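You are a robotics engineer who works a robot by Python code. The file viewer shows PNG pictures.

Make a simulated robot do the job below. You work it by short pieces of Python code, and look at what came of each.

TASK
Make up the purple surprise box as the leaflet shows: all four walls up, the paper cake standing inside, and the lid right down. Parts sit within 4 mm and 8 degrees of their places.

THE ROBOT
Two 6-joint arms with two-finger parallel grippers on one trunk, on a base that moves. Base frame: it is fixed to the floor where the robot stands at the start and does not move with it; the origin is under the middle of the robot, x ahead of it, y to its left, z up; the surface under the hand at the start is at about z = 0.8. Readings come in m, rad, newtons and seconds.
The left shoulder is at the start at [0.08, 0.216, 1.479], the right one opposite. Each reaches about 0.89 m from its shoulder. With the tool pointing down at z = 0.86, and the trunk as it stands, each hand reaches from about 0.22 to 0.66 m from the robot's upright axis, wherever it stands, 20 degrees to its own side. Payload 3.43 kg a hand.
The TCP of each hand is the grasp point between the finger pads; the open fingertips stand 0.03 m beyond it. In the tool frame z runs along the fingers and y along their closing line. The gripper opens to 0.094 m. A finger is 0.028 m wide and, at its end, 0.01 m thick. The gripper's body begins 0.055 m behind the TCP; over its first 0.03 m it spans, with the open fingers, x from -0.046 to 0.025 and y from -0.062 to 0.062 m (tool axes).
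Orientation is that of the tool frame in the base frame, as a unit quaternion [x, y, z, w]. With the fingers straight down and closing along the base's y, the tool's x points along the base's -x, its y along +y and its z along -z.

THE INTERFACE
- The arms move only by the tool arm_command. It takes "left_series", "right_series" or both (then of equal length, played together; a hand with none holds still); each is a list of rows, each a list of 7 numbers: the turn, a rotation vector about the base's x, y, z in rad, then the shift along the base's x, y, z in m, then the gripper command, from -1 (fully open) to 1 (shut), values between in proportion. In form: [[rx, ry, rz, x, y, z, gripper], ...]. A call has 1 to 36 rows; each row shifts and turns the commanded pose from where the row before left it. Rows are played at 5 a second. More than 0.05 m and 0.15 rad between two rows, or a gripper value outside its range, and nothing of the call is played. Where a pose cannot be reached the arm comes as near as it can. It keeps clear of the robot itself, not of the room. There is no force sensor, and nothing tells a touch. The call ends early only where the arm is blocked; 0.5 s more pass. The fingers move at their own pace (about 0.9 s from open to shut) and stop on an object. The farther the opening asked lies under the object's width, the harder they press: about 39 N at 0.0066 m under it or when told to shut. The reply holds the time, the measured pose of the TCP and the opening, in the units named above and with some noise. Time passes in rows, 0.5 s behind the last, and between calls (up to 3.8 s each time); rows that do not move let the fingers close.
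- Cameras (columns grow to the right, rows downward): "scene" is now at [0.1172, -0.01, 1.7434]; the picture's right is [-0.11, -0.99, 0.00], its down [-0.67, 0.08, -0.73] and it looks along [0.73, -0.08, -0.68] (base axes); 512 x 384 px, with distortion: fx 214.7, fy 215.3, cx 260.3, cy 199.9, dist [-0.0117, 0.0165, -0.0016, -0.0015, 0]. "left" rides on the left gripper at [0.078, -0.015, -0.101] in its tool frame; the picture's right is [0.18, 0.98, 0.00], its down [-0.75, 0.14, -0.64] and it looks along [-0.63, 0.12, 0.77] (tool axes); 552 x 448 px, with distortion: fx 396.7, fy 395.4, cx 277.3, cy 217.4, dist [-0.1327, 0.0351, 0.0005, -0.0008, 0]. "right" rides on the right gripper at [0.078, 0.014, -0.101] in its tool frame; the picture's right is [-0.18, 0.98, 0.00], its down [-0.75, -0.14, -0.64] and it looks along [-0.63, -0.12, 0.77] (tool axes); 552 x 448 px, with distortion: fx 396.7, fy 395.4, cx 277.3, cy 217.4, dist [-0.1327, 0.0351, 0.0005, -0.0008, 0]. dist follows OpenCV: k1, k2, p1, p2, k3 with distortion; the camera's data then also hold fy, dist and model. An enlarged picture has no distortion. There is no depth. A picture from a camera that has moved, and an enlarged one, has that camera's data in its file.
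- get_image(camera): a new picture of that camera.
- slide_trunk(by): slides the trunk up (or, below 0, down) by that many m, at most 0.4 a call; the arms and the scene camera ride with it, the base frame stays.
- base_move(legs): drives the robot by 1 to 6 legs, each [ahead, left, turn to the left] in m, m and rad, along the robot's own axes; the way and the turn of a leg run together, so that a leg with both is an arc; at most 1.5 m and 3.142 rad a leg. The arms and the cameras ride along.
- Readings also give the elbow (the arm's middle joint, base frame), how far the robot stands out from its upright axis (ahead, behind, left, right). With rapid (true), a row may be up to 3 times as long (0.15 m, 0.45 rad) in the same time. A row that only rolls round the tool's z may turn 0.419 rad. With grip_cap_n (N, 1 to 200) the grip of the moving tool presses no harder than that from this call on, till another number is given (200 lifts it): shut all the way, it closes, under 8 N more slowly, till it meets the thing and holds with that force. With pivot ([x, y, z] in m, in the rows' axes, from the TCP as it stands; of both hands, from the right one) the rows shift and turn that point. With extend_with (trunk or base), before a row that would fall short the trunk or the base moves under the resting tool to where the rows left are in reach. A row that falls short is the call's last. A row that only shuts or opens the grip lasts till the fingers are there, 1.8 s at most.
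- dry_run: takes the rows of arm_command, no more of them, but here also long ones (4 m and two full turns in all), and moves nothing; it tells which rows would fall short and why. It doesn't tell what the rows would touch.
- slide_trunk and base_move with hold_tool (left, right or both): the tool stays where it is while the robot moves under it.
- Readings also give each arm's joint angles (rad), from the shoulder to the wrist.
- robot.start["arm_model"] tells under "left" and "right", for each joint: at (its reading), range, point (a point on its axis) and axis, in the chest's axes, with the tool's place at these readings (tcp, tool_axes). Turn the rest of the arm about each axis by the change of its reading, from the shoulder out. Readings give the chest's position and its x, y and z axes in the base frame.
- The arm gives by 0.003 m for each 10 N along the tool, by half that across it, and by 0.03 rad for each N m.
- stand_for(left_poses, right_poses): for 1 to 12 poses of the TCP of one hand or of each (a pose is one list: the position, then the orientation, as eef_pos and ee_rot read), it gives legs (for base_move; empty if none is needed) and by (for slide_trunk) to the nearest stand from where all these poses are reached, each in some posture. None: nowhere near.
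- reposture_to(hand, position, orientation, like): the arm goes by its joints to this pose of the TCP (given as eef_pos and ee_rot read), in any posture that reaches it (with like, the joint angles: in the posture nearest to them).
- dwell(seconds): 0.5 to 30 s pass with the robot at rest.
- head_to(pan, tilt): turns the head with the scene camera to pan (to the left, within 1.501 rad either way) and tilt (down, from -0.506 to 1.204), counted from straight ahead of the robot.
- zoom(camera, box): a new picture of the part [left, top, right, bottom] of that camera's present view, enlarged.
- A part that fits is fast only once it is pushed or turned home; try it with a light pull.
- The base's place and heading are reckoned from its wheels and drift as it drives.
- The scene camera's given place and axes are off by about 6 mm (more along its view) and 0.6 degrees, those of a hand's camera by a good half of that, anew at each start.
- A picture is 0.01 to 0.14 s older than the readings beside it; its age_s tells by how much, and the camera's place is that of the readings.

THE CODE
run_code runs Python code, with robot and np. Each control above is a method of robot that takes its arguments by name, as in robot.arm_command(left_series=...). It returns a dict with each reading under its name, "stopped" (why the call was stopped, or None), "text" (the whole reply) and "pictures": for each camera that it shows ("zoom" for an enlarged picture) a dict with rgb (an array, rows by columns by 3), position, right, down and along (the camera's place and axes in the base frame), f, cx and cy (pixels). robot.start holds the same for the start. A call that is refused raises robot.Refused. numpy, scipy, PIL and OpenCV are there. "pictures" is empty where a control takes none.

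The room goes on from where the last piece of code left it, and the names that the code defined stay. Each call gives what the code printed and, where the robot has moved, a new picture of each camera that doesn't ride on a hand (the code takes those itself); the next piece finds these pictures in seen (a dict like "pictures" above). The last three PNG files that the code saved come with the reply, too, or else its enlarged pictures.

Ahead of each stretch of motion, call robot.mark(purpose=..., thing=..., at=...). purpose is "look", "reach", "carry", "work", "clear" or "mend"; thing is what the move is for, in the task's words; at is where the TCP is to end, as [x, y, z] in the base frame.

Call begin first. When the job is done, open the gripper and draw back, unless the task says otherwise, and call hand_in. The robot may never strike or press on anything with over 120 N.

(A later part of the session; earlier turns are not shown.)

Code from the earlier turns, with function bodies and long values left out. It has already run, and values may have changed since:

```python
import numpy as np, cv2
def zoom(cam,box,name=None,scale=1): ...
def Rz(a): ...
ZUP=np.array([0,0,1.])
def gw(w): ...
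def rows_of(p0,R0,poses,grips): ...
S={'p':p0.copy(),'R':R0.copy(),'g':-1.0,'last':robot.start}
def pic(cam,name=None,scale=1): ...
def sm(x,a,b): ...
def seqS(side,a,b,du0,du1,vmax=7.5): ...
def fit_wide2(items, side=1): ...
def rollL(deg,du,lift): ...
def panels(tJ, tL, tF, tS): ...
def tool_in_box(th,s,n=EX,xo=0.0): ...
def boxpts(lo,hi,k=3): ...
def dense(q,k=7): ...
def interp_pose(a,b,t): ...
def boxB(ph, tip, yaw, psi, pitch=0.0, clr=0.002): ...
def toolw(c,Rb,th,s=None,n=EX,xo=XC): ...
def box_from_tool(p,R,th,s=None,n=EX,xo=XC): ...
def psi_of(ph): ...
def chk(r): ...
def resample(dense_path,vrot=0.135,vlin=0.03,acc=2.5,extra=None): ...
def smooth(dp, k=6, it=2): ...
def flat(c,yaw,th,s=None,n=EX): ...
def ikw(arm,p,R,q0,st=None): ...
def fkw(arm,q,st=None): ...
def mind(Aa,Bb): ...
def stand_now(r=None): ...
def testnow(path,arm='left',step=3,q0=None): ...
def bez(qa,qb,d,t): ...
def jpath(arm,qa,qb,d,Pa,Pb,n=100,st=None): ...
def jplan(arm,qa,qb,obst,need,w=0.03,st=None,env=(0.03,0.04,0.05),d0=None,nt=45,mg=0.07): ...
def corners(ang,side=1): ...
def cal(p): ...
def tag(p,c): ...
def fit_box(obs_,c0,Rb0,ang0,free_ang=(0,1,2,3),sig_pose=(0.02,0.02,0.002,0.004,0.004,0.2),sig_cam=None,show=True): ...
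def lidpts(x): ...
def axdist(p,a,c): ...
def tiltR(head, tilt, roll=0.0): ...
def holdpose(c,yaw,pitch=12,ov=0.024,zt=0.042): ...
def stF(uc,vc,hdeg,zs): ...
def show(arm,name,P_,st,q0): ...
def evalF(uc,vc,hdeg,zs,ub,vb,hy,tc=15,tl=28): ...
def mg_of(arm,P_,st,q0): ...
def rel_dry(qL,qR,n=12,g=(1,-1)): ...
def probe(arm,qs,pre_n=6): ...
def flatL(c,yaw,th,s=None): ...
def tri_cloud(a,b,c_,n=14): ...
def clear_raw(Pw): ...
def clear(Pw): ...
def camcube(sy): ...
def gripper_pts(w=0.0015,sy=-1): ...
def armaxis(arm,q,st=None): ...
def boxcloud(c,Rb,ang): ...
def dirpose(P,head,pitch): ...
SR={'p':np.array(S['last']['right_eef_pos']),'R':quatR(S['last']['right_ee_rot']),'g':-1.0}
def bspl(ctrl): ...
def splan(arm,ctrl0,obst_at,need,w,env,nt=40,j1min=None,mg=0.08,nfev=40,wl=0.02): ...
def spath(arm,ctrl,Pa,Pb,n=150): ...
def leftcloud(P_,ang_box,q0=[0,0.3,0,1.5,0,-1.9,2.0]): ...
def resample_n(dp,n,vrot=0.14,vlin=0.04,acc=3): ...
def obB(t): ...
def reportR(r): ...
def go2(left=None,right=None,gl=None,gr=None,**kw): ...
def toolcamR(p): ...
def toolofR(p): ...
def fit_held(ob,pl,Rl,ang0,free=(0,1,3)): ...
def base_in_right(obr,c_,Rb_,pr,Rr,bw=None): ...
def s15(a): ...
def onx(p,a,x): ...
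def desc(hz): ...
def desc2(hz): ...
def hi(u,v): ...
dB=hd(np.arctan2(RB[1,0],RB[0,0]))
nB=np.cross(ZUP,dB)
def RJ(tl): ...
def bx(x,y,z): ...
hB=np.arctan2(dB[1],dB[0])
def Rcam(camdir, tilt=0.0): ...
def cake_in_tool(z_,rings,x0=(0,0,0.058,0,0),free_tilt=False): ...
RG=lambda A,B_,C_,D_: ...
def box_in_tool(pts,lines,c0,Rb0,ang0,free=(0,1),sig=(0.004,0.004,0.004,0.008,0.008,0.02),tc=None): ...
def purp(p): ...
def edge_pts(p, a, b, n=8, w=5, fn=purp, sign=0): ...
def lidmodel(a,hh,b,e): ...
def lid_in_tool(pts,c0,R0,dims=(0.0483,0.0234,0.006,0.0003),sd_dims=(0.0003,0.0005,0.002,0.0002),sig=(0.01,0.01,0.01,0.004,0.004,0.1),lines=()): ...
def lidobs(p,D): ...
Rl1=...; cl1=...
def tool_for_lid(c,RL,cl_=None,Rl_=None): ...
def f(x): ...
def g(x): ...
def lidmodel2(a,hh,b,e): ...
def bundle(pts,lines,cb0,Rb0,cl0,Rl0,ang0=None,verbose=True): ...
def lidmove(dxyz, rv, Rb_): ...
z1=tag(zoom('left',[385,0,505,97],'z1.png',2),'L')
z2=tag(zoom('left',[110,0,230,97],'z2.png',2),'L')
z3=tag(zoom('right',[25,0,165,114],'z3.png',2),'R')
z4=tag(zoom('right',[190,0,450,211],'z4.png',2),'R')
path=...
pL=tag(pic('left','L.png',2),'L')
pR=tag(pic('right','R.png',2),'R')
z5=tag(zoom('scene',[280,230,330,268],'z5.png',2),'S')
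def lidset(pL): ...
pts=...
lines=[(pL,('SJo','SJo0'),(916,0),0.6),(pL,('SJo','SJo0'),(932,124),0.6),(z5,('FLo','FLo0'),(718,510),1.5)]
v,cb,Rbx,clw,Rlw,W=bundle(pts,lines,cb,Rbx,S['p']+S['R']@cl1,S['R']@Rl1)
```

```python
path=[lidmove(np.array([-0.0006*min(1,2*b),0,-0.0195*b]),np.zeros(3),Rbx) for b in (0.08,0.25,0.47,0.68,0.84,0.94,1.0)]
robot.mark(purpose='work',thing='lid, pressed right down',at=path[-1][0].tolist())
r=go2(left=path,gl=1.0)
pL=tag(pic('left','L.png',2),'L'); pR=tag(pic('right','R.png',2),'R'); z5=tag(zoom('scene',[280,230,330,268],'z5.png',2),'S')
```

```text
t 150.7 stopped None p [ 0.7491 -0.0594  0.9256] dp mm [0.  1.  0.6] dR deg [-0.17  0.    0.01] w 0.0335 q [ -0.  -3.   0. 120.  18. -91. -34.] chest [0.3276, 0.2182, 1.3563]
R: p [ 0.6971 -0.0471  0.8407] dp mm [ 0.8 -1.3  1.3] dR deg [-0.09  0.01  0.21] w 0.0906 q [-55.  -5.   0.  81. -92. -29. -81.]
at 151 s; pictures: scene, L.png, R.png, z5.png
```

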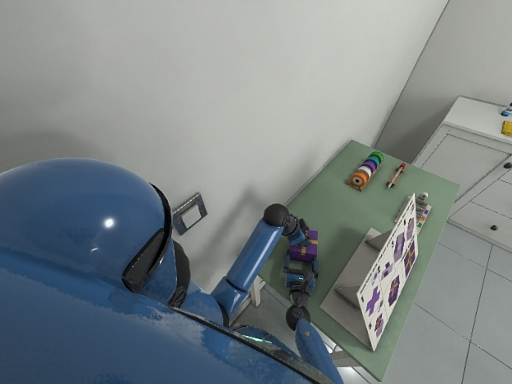

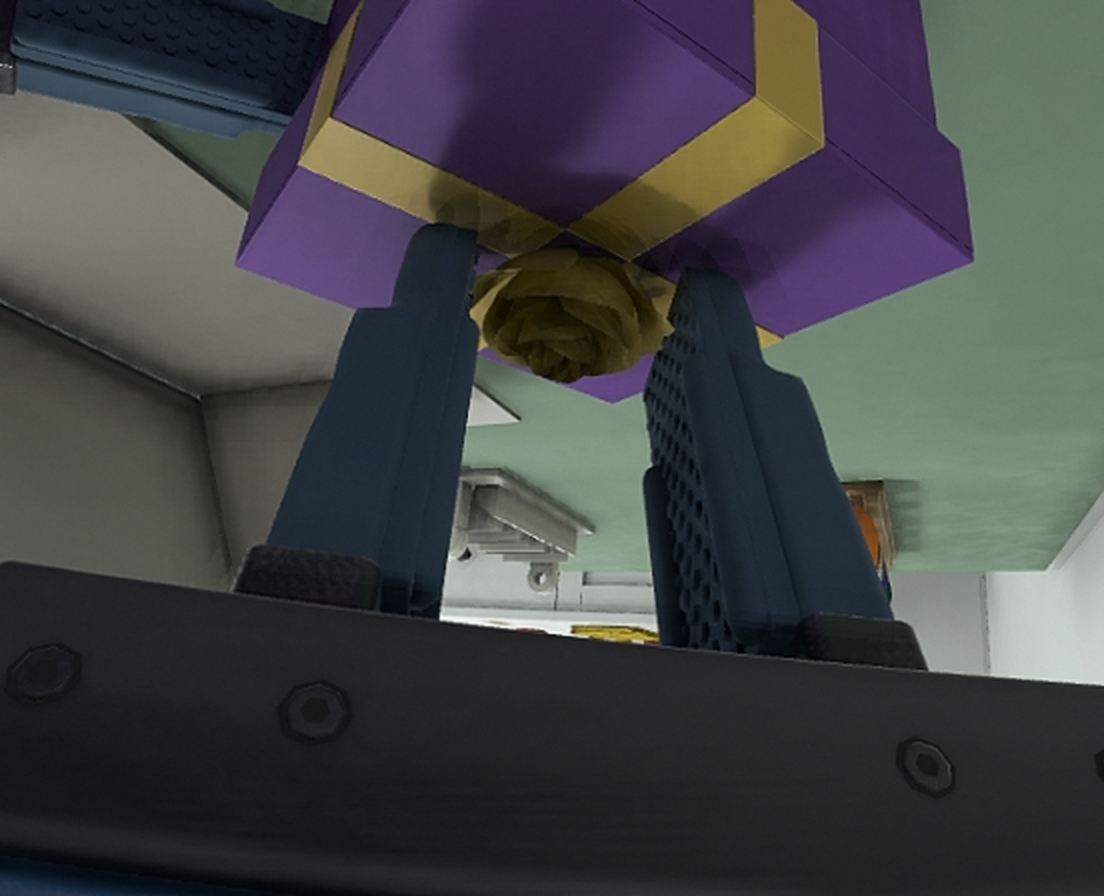

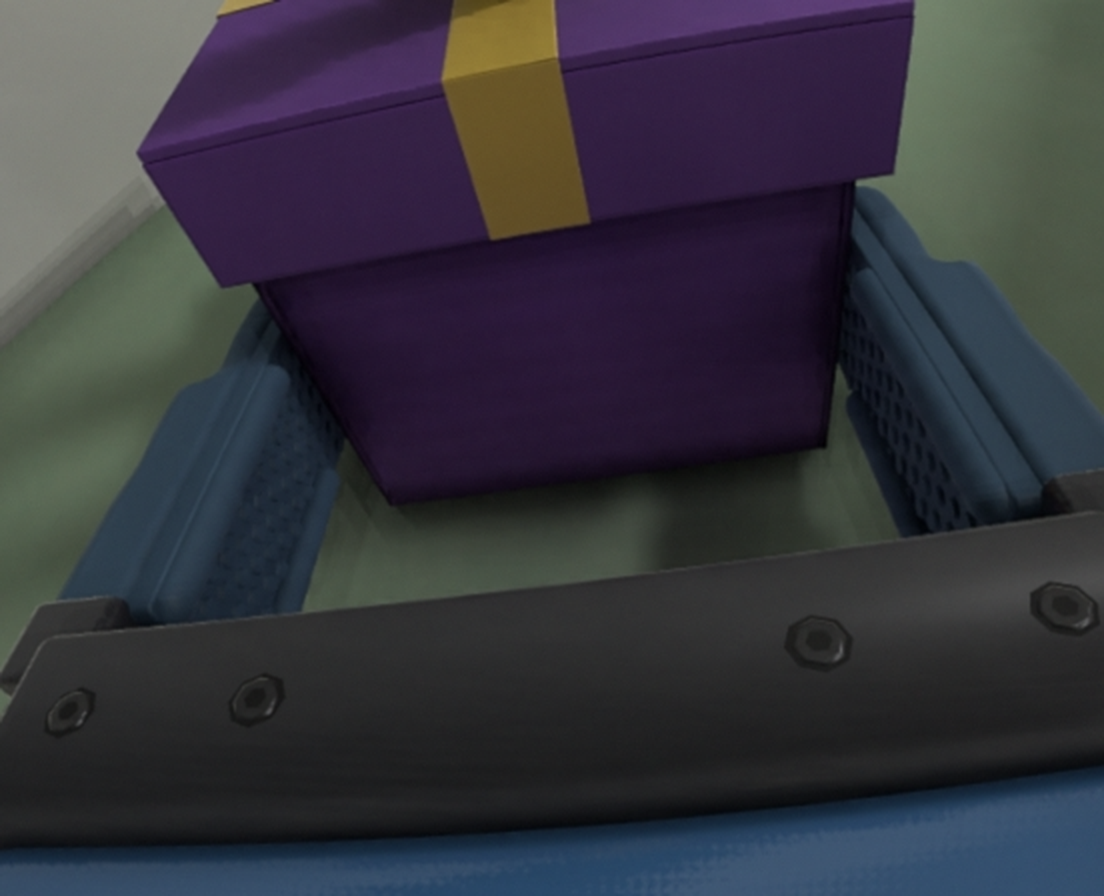

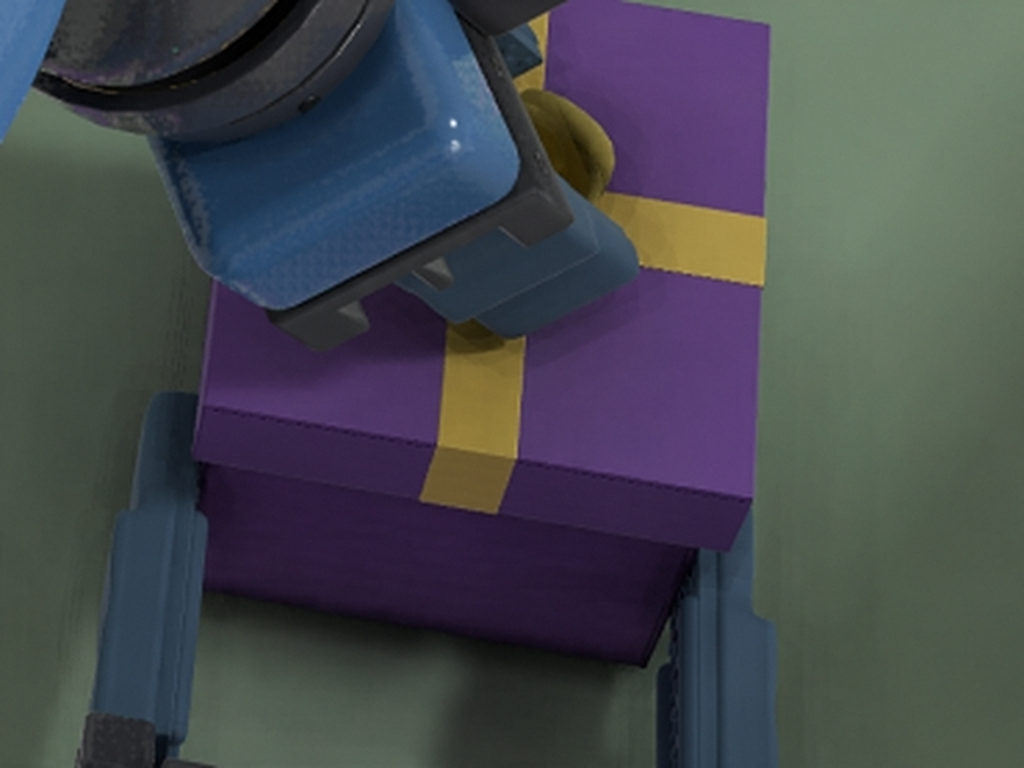

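```python
pts=[(pL,'lDt',(235,264),0.6),(pL,'lBt',(974,260),0.6),(pL,'lCt',(613,403),0.6),(pL,'lAB',(756,97),0.6),(pL,'lBA',(824,146),0.6),(pL,'lDA',(298,163),0.6),(pL,'lAD',(333,116),0.6),(pL,'lBb',(961,150),0.6),
  (pR,'lAt',(137,153),0.6),(pR,'lAb',(221,288),0.6),(pR,'lDb',(893,173),0.6),(pR,'lADr',(491,240),0.6),(pR,'lDAr',(591,221),0.6),(pR,'lAD',(442,79),0.6),(pR,'lDA',(558,57),0.6),(pR,'lAB',(217,16),0.8),(pR,'SLo0',(394,504),0.7),(pR,'FLo0',(826,447),0.7),(pR,'SLo',(172,148),0.7),(pR,'FLo',(868,6),0.7),
  (z5,'lAb',(193,459),1.5),(z5,'lDt',(753,495),1.2),(z5,'lDb',(729,552),1.2),(z5,'lADr',(419,501),1.2),(z5,'lDAr',(498,514),1.2),(z5,'lDC',(765,286),1.2),(z5,'lCD',(766,217),1.2),(z5,'lCt',(770,24),1.2),(z5,'FLo0',(646,668),2)]
lines=[(pL,('SJo','SJo0'),(920,0),0.6),(pL,('SJo','SJo0'),(937,128),0.6),(z5,('FLo','FLo0'),(699,550),1.5)]
v,cb,Rbx,clw,Rlw,W=bundle(pts,lines,cb,Rbx,S['p']+S['R']@cl1,S['R']@Rl1)
print('left to go mm',1e3*(0.0221+v[2]))
for k in ('FLo','FJo','SLo','SJo'):
    X=Rlw.T@(W[k]-clw); print(k,'side gaps',(1e3*(0.047-np.abs(X[:2]))).round(2),'under the top %.1f'%(-1e3*(X[2]+0.0015)))
```

```text
res [ 0.6  0.5  0.1  1.2  0.1 -0.7  0.3 -0.9  0.6  0.   1.2  0.3 -1.7 -0.2
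 -1.3 -0.  -1.  -0.3  1.1 -0.2 -0.1  0.3  0.1 -1.2 -0.4  0.4 -0.1  0.7
  0.3 -0.4 -0.2  0.7  0.2  0.3  0.  -0.4 -0.3 -0.4  0.2  0.4 -0.1 -0.
  0.7  1.  -0.  -0.   0.4 -0.3 -0.2 -0.1 -0.5 -0.2  0.   0.  -0.1 -0.2
 -0.  -0.2  0.8 -0.7 -0.4]
cost 22.8 n 61 lid dims [0.0484 0.0236 0.007  0.0004] ang [91.53 92.31 90.01 90.06] box scale [-0.     -0.0003]
lid rim minus box rim (to Love, to For You, up) mm [  1.34   0.56 -21.52] sd [0.41 0.2  0.41] turn deg [-0.43 -0.17  0.2 ] sd [0.2  0.34 0.33]
box [ 0.7519 -0.0714  0.8021] tilt [-0.68  0.29] yaw 153.76 lid [ 0.7496 -0.0707  0.8921] tilt [0.51 0.14]
left to go mm 0.5764072893575389
FLo side gaps [2.72 2.69] under the top 0.4
FJo side gaps [0.49 2.37] under the top 0.1
SLo side gaps [3.04 0.95] under the top 1.1
SJo side gaps [0.17 1.27] under the top 0.8
at 151 s; pictures: none, as the robot has not moved
```

```python
zR=SR['R'][:,2]; back=-np.r_[zR[:2],0]/np.linalg.norm(zR[:2]); print(back,dB)
qR=np.array(S['last']['right_joint angles']); st=stand_now()
side=np.cross(ZUP,back)
cands={'back .025':SR['p']+0.025*back+0.003*ZUP,'back .04':SR['p']+0.04*back+0.006*ZUP,'b.04 up.06':SR['p']+0.04*back+0.06*ZUP,'b.06 up.08 s.02':SR['p']+0.06*back+0.08*ZUP+0.02*side,'b.08 up.06 s.04':SR['p']+0.08*back+0.06*ZUP+0.04*side,'b.09 up.03 s.04':SR['p']+0.09*back+0.03*ZUP+0.04*side}
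for k,p in cands.items():
    show('right',k,(p,SR['R']),st,qR)
    print('   ',robot.dry_run(right_series=[[0,0,0,*(p-SR['p']),-1]])['text'][:300])
```

```text
[-0.8996  0.4368 -0.    ] [-0.9012  0.4334  0.    ]
back .025  [-57.  -8.  85. -91. -32. -82.] err 0.0000 mg 50 elb [-0.59  0.2   0.99] wr [-0.32  0.06  0.88] grip [0.008 0.19  0.037] fa [0.103 0.333 0.142] ctr 0.18
    every row is in reach
back .04   [-59. -11.  87. -90. -34. -83.] err 0.0000 mg 48 elb [-0.61  0.2   0.99] wr [-0.33  0.08  0.88] grip [0.011 0.198 0.037] fa [0.114 0.34  0.154] ctr 0.18
    every row is in reach
b.04 up.06 [ -59.  -13.   99.  -76.  -35. -100.] err 0.0000 mg 48 elb [-0.62  0.21  0.99] wr [-0.33  0.08  0.94] grip [0.065 0.198 0.083] fa [0.158 0.34  0.162] ctr 0.18
    every row is in reach
b.06 up.08 s.02 [ -58.  -18.  107.  -71.  -34. -105.] err 0.0000 mg 40 elb [-0.65  0.22  1.  ] wr [-0.36  0.08  0.96] grip [0.085 0.225 0.065] fa [0.179 0.368 0.153] ctr 0.18
    every row is in reach
b.08 up.06 s.04 [-56. -21. 106. -78. -32. -98.] err 0.0000 mg 41 elb [-0.66  0.23  1.01] wr [-0.39  0.09  0.94] grip [0.065 0.253 0.057] fa [0.165 0.395 0.154] ctr 0.19
    every row is in reach
b.09 up.03 s.04 [-58. -21. 100. -87. -32. -87.] err 0.0000 mg 45 elb [-0.67  0.23  1.01] wr [-0.39  0.1   0.91] grip [0.035 0.258 0.041] fa [0.147 0.4   0.166] ctr 0.18
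    every row is in reach
at 151 s; pictures: scene
```

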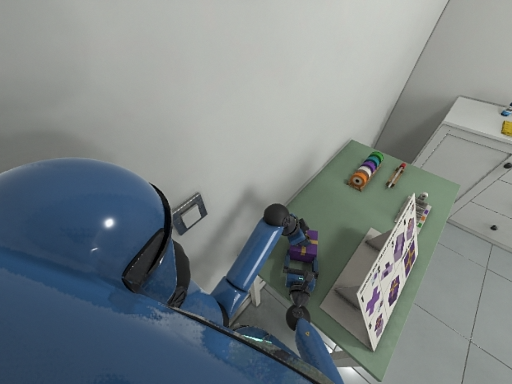

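```python
path=[lidmove(np.array([-0.0005*b,-0.0002*b,-0.0018*b]),np.zeros(3),Rbx) for b in (0.4,0.8,1.0,1.0)]
robot.mark(purpose='work',thing='lid, pressed right down',at=path[-1][0].tolist())
r=go2(left=path,right=[(SR['p'],SR['R'])]*4,gl=1.0,gr=[SR['g'],SR['g'],-1.0,-1.0])
pL=tag(pic('left','L.png',2),'L'); pR=tag(pic('right','R.png',2),'R'); z5=tag(zoom('scene',[280,230,330,268],'z5.png',2),'S')
```

```text
t 151.6 stopped None p [ 0.7487 -0.0598  0.926 ] dp mm [-0.9  0.6  2.8] dR deg [-0.42  0.06 -0.09] w 0.0335 q [ -0.  -3.   0. 120.  19. -91. -34.] chest [0.3275, 0.218, 1.3561]
R: p [ 0.6958 -0.0467  0.839 ] dp mm [-0.5 -0.9 -0.4] dR deg [-0.04 -0.   -0.04] w 0.0936 q [-55.  -5.   0.  81. -93. -29. -81.]
at 152 s; pictures: scene, L.png, R.png, z5.png
```

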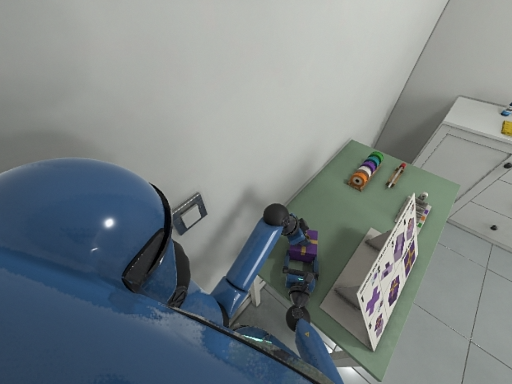

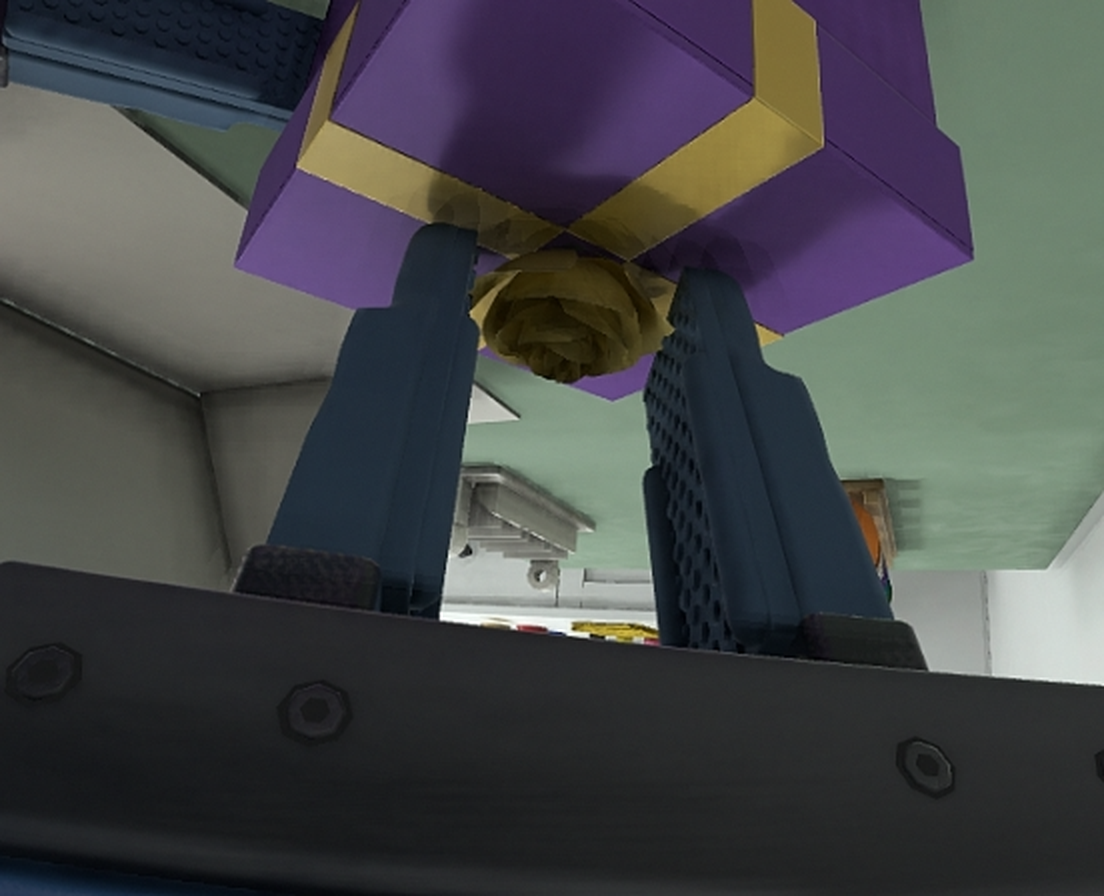

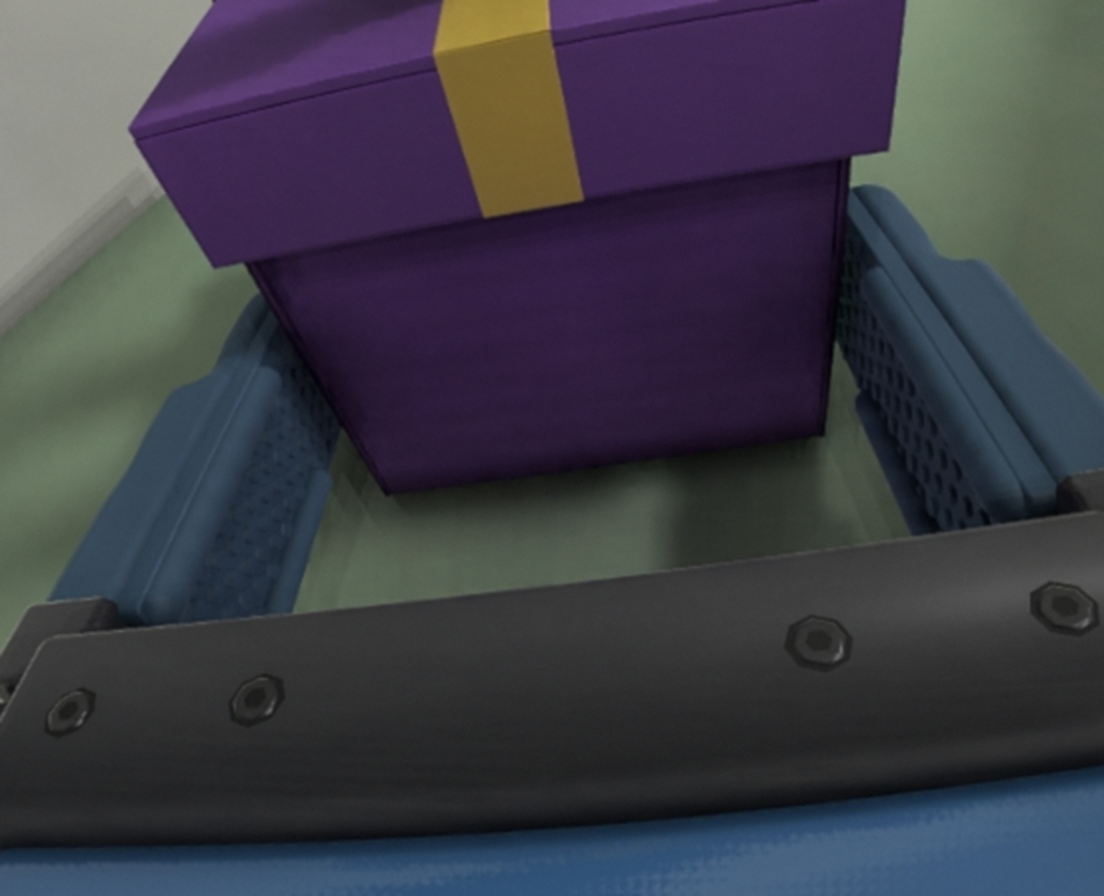

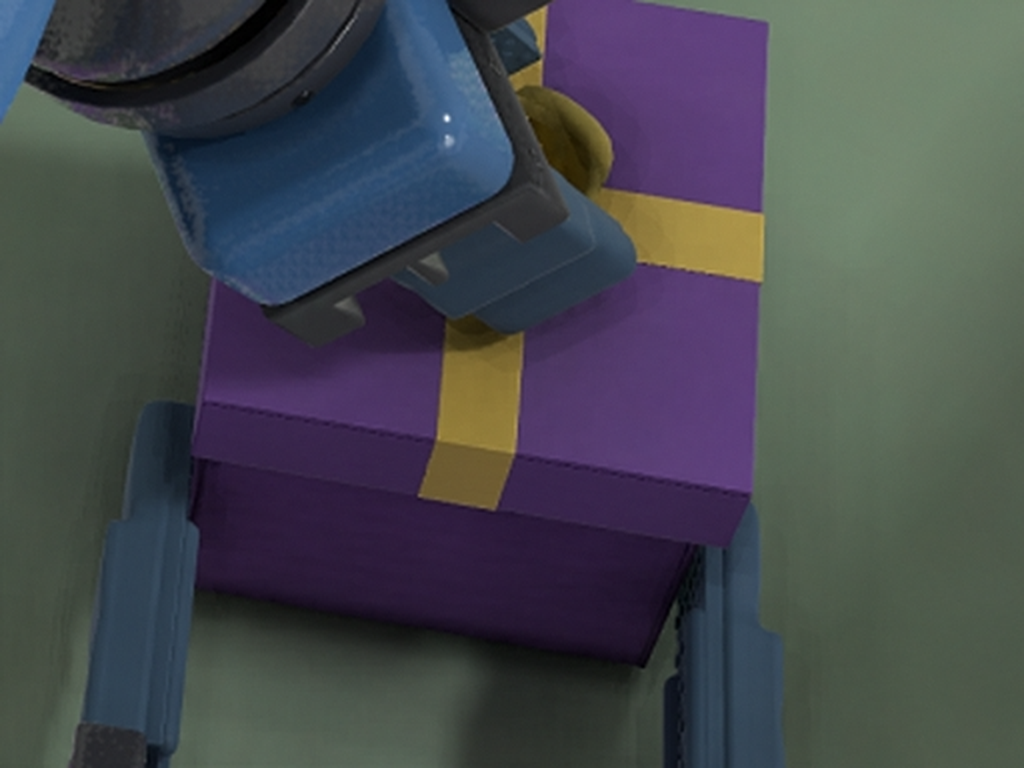

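```python
pR0=SR['p'].copy(); RR0=SR['R'].copy(); p0=S['p'].copy(); R0=S['R'].copy()
bk=[0.003,0.011,0.022,0.035,0.049,0.062,0.073,0.081,0.086,0.088,0.088,0.088,0.088]
pathR=[(pR0+b*back+(0.12*b+0.035*sm(b,0.028,0.088))*ZUP+(-0.0005+0.03*sm(b,0.028,0.088))*side,RR0) for b in bk]
p1=p0+0.0018*ZUP; out=-0.07*R0[:,2]+0.03*ZUP
pathL=[(p0,R0)]*3+[(p0+0.0009*ZUP,R0),(p1,R0),(p1,R0)]+[(p1+t*out,R0) for t in (0.05,0.2,0.42,0.65,0.84,0.96,1.0)]
gl_=[1.0]*5+[gw(0.055)]+[gw(0.06)]*7
print(side@nB)
print(robot.dry_run(left_series=rows_of(S['p'],S['R'],pathL,gl_),right_series=rows_of(SR['p'],SR['R'],pathR,-1.0))['text'])
show('right','end',pathR[-1],stand_now(),np.array(S['last']['right_joint angles'])); show('left','end',pathL[-1],stand_now(),np.array(S['last']['left_joint angles']))
print(np.min([clear(gripper_pts(0.094,1)@R.T+p) for p,R in pathR],0),min(mind(gripper_pts(0.094,1)@R.T+p,gripper_pts(0.06)@Rl_.T+pl_) for (p,R),(pl_,Rl_) in zip(pathR,pathL)))
```

```text
0.9999929771166723
every row is in reach
end        [-60. -21. 103. -82. -35. -92.] err 0.0000 mg 44 elb [-0.67  0.23  1.  ] wr [-0.38  0.1   0.92] grip [0.051 0.248 0.057] fa [0.161 0.39  0.17 ] ctr 0.18
end        [   4.    0.  134.   21. -109.  -32.] err 0.0000 mg 6 elb [-0.14  0.2   0.99] wr [-0.1  -0.05  1.19] grip [0.181 0.056 0.182] fa [0.275 0.105 0.292] ctr 0.25
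[0.006 0.151 0.037] 0.052995096839353675
at 152 s; pictures: scene
```

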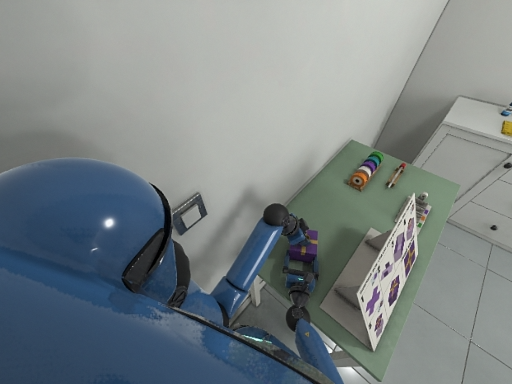

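```python
out=-0.06*R0[:,2]+0.033*ZUP
pathL=[(p0,R0)]*3+[(p0+0.0009*ZUP,R0),(p1,R0),(p1,R0),(p1+0.0005*ZUP,R0)]+[(p1+t*out,R0) for t in (0.05,0.2,0.42,0.65,0.84,0.96,1.0)]
gl_=[1.0]*4+[gw(0.05),gw(0.06)]+[gw(0.07)]*8
pathR=pathR+[pathR[-1]]
robot.mark(purpose='clear',thing='surprise box and lid',at=pathL[-1][0].tolist())
r=go2(left=pathL,right=pathR,gl=gl_,gr=-1.0)
pL=tag(pic('left','L.png',2),'L'); pR=tag(pic('right','R.png',2),'R'); z5=tag(zoom('scene',[275,222,340,271],'z5.png',2),'S')
```

```text
t 154.7 stopped None p [ 0.7481 -0.0297  1.0083] dp mm [-0.6 -0.3 -1.1] dR deg [-0.19  0.29 -0.15] w 0.0702 q [   3.    0.    0.  133.   21. -107.  -31.] chest [0.3284, 0.2192, 1.3545]
R: p [ 0.603  -0.0346  0.8836] dp mm [-1.2 -0.7 -1.4] dR deg [-0.04 -0.   -0.04] w 0.0936 q [-59. -21.   0. 103. -82. -34. -92.]
at 155 s; pictures: scene, L.png, R.png, z5.png
```

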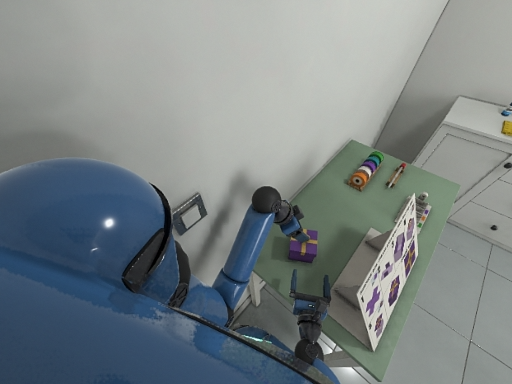

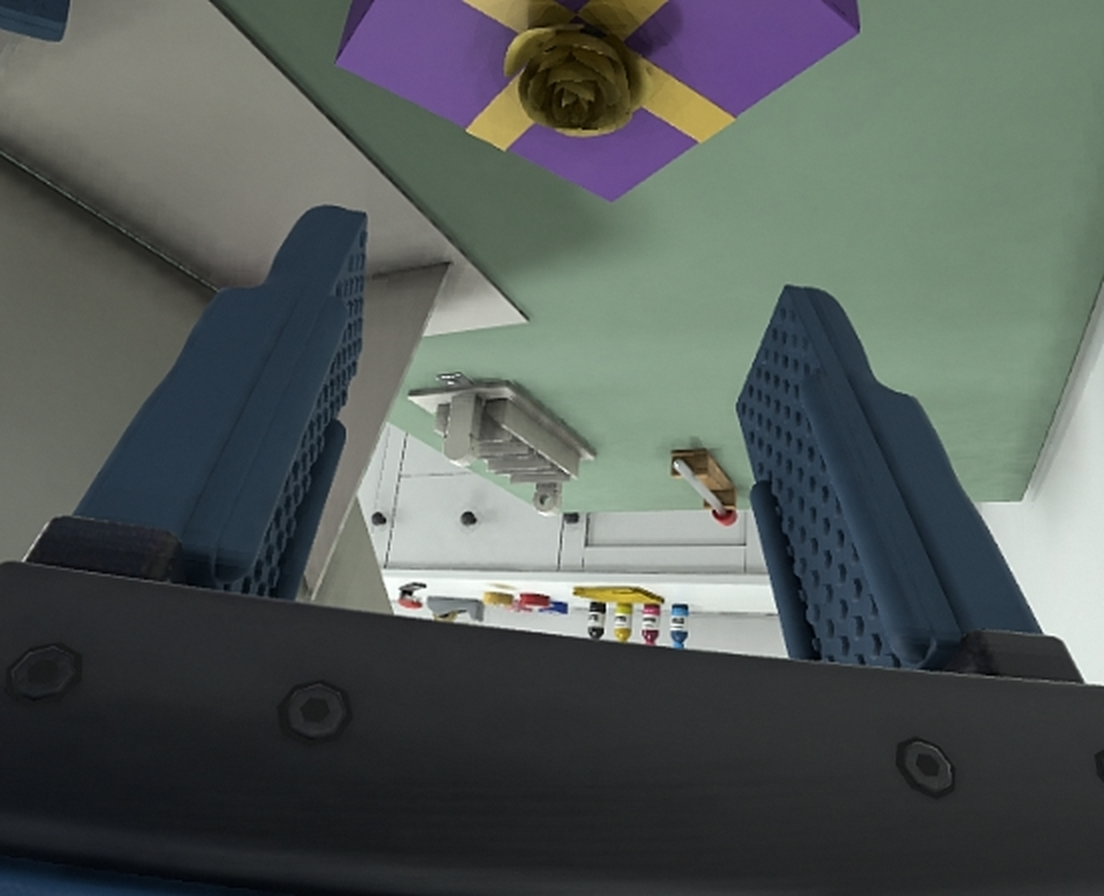

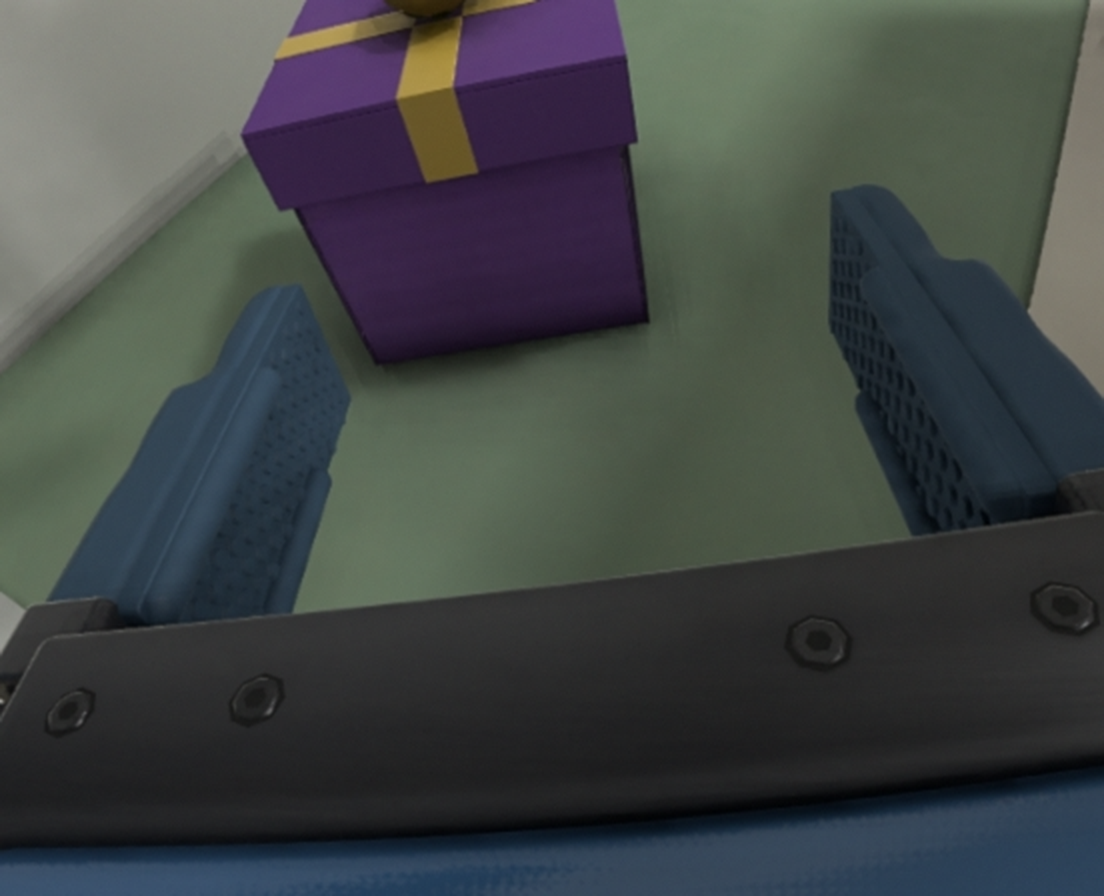

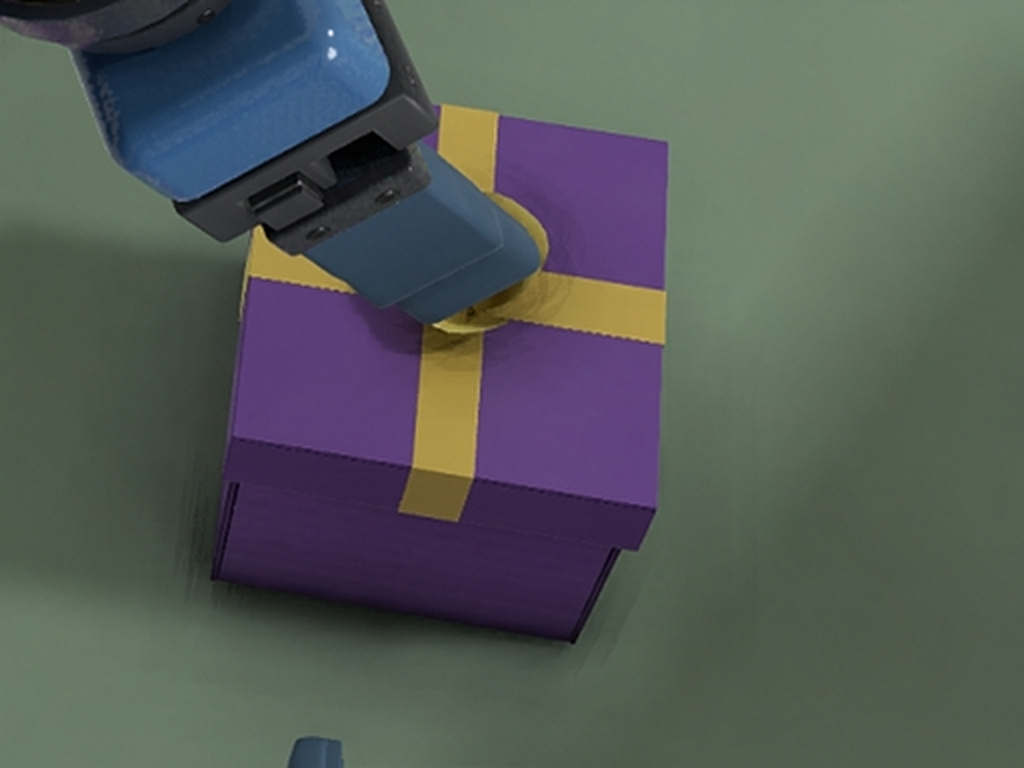

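```python
z4=tag(zoom('right',[105,0,345,195],'z4.png',2),'R'); zs=tag(zoom('scene',[240,130,470,360],'zs.png',2),'S')
```

```text
at 155 s; pictures: z4.png, zs.png
```

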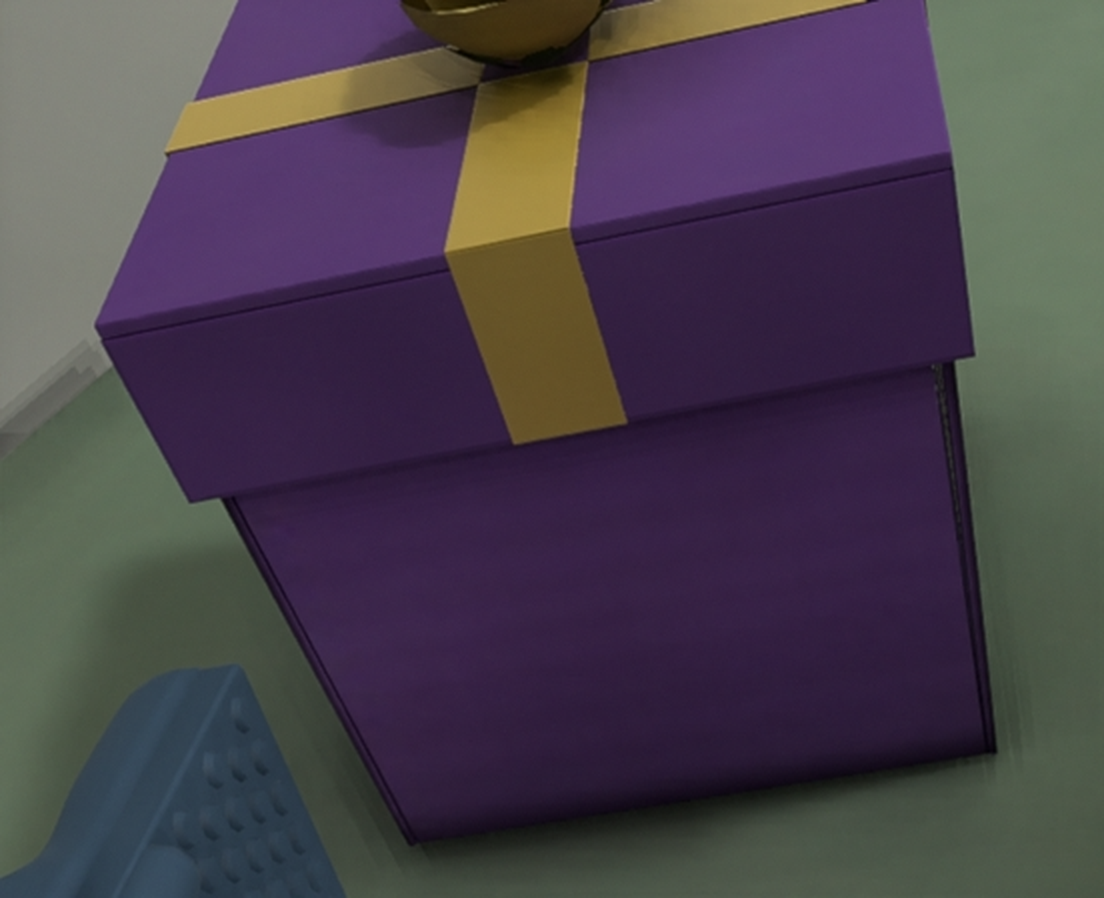

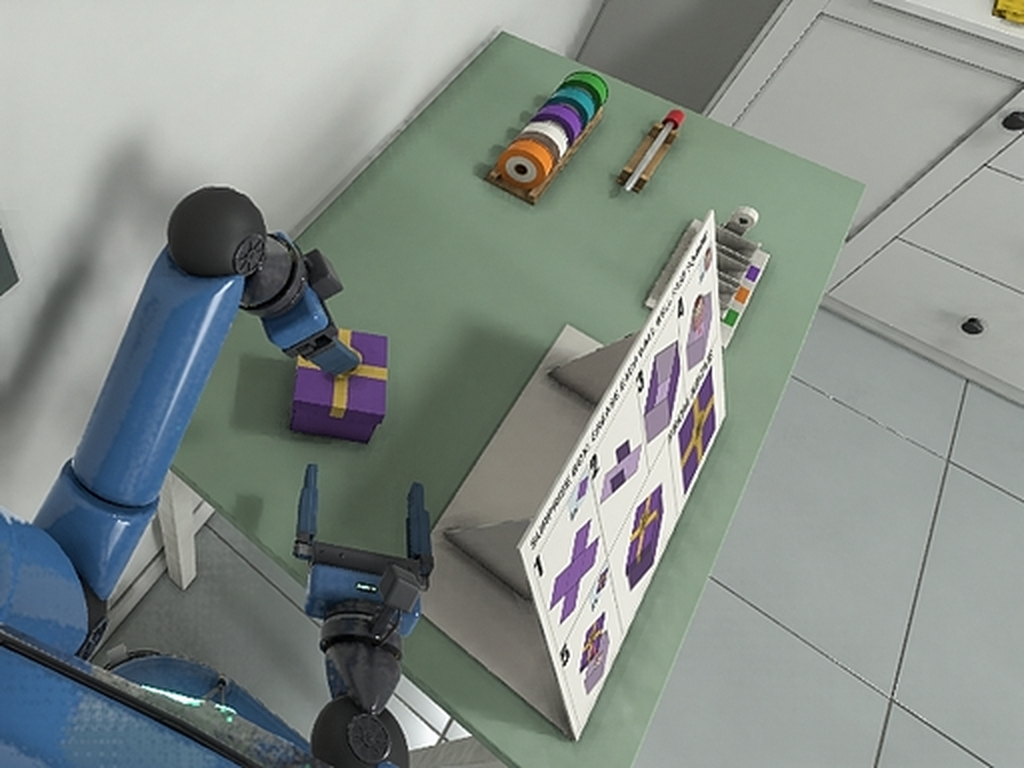

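```python
pts=[(pL,'lDt',(335,64),0.6),(pL,'lBt',(860,31),0.6),(pL,'lCt',(612,202),0.6),(pL,'lDC',(466,132),0.6),(pL,'lCD',(504,151),0.6),(pL,'lCB',(698,143),0.6),(pL,'lBC',(738,118),0.6),
  (z4,'lAt',(94,326),1),(z4,'lAb',(189,503),1),(z4,'lDb',(975,355),1),(z4,'lDt',(951,151),1),(z4,'lADr',(514,445),1),(z4,'lDAr',(628,423),1),(z4,'lAD',(444,252),1),(z4,'lDA',(571,227),1),(z4,'lAB',(164,153),1),(z4,'lBA',(187,103),1),(z4,'SLo0',(410,846),1.5),(z4,'FLo0',(998,753),1.5),
  (z5,'lAt',(232,433),1.5),(z5,'lAb',(222,477),1.5),(z5,'lDt',(658,505),1.2),(z5,'lDb',(638,550),1.2),(z5,'lADr',(398,512),1.2),(z5,'lDAr',(459,522),1.2),(z5,'lDC',(666,345),1.2),(z5,'lCD',(666,291),1.2),(z5,'lCt',(669,142),1.2),(z5,'lCB',(498,113),1.2),(z5,'FLo0',(573,643),1.5),(z5,'SLo0',(211,579),1.5)]
lines=[(z4,('FLo','FLo0'),(955,360),1),(z4,('SLo','SLo0'),(221,498),1),(z5,('FLo','FLo0'),(622,548),1.5)]
v,cb,Rbx,clw,Rlw,W=bundle(pts,lines,cb,Rz(hB),clw,Rz(hB-np.pi),ang0=[89,89,89,89])
print('lid short of its seat, mm %.1f'%(1e3*(0.0221+v[2])),'lid centre over base centre, mm',(1e3*Rbx.T@(clw-cb)).round(1))
print(S['last']['left_gripper_width'],S['last']['right_gripper_width'])
```

```text
res [-0.1  0.7 -0.7  0.4 -0.3  0.4 -1.2 -1.2  0.8 -0.3  2.5 -0.2 -1.   0.1
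 -0.1 -0.1  0.7 -0.1  0.1  0.3  0.3  0.1 -0.4 -0.3  0.2 -0.1 -0.1  0.1
 -0.6 -0.3  0.1  0.  -0.3  0.4  0.3 -0.2 -0.4  0.1  0.   0.4  0.1  0.6
 -0.1  0.8 -0.   0.1 -0.  -0.5 -0.  -0.3 -0.4 -0.5  0.3 -0.2 -0.1 -0.
  0.4 -0.2  0.3 -0.  -0.1  0.1  0.3 -0.2 -0.3]
cost 19.8 n 65 lid dims [0.0483 0.0236 0.0071 0.0005] ang [89.   89.   89.02 89.02] box scale [ 0.0001 -0.0003]
lid rim minus box rim (to Love, to For You, up) mm [  1.4    0.24 -21.4 ] sd [1.04 0.37 0.93] turn deg [ 0.06  0.02 -0.07] sd [0.34 0.71 0.47]
box [ 0.7504 -0.0707  0.8015] tilt [0.16 0.06] yaw 154.20 lid [ 0.7493 -0.0703  0.8916] tilt [-0.14 -0.13]
lid short of its seat, mm 0.7 lid centre over base centre, mm [ 1.4  0.2 90.1]
0.0702 0.0936
at 155 s; pictures: none, as the robot has not moved
```

Request:
hand_in()

```text
Handed in.
```

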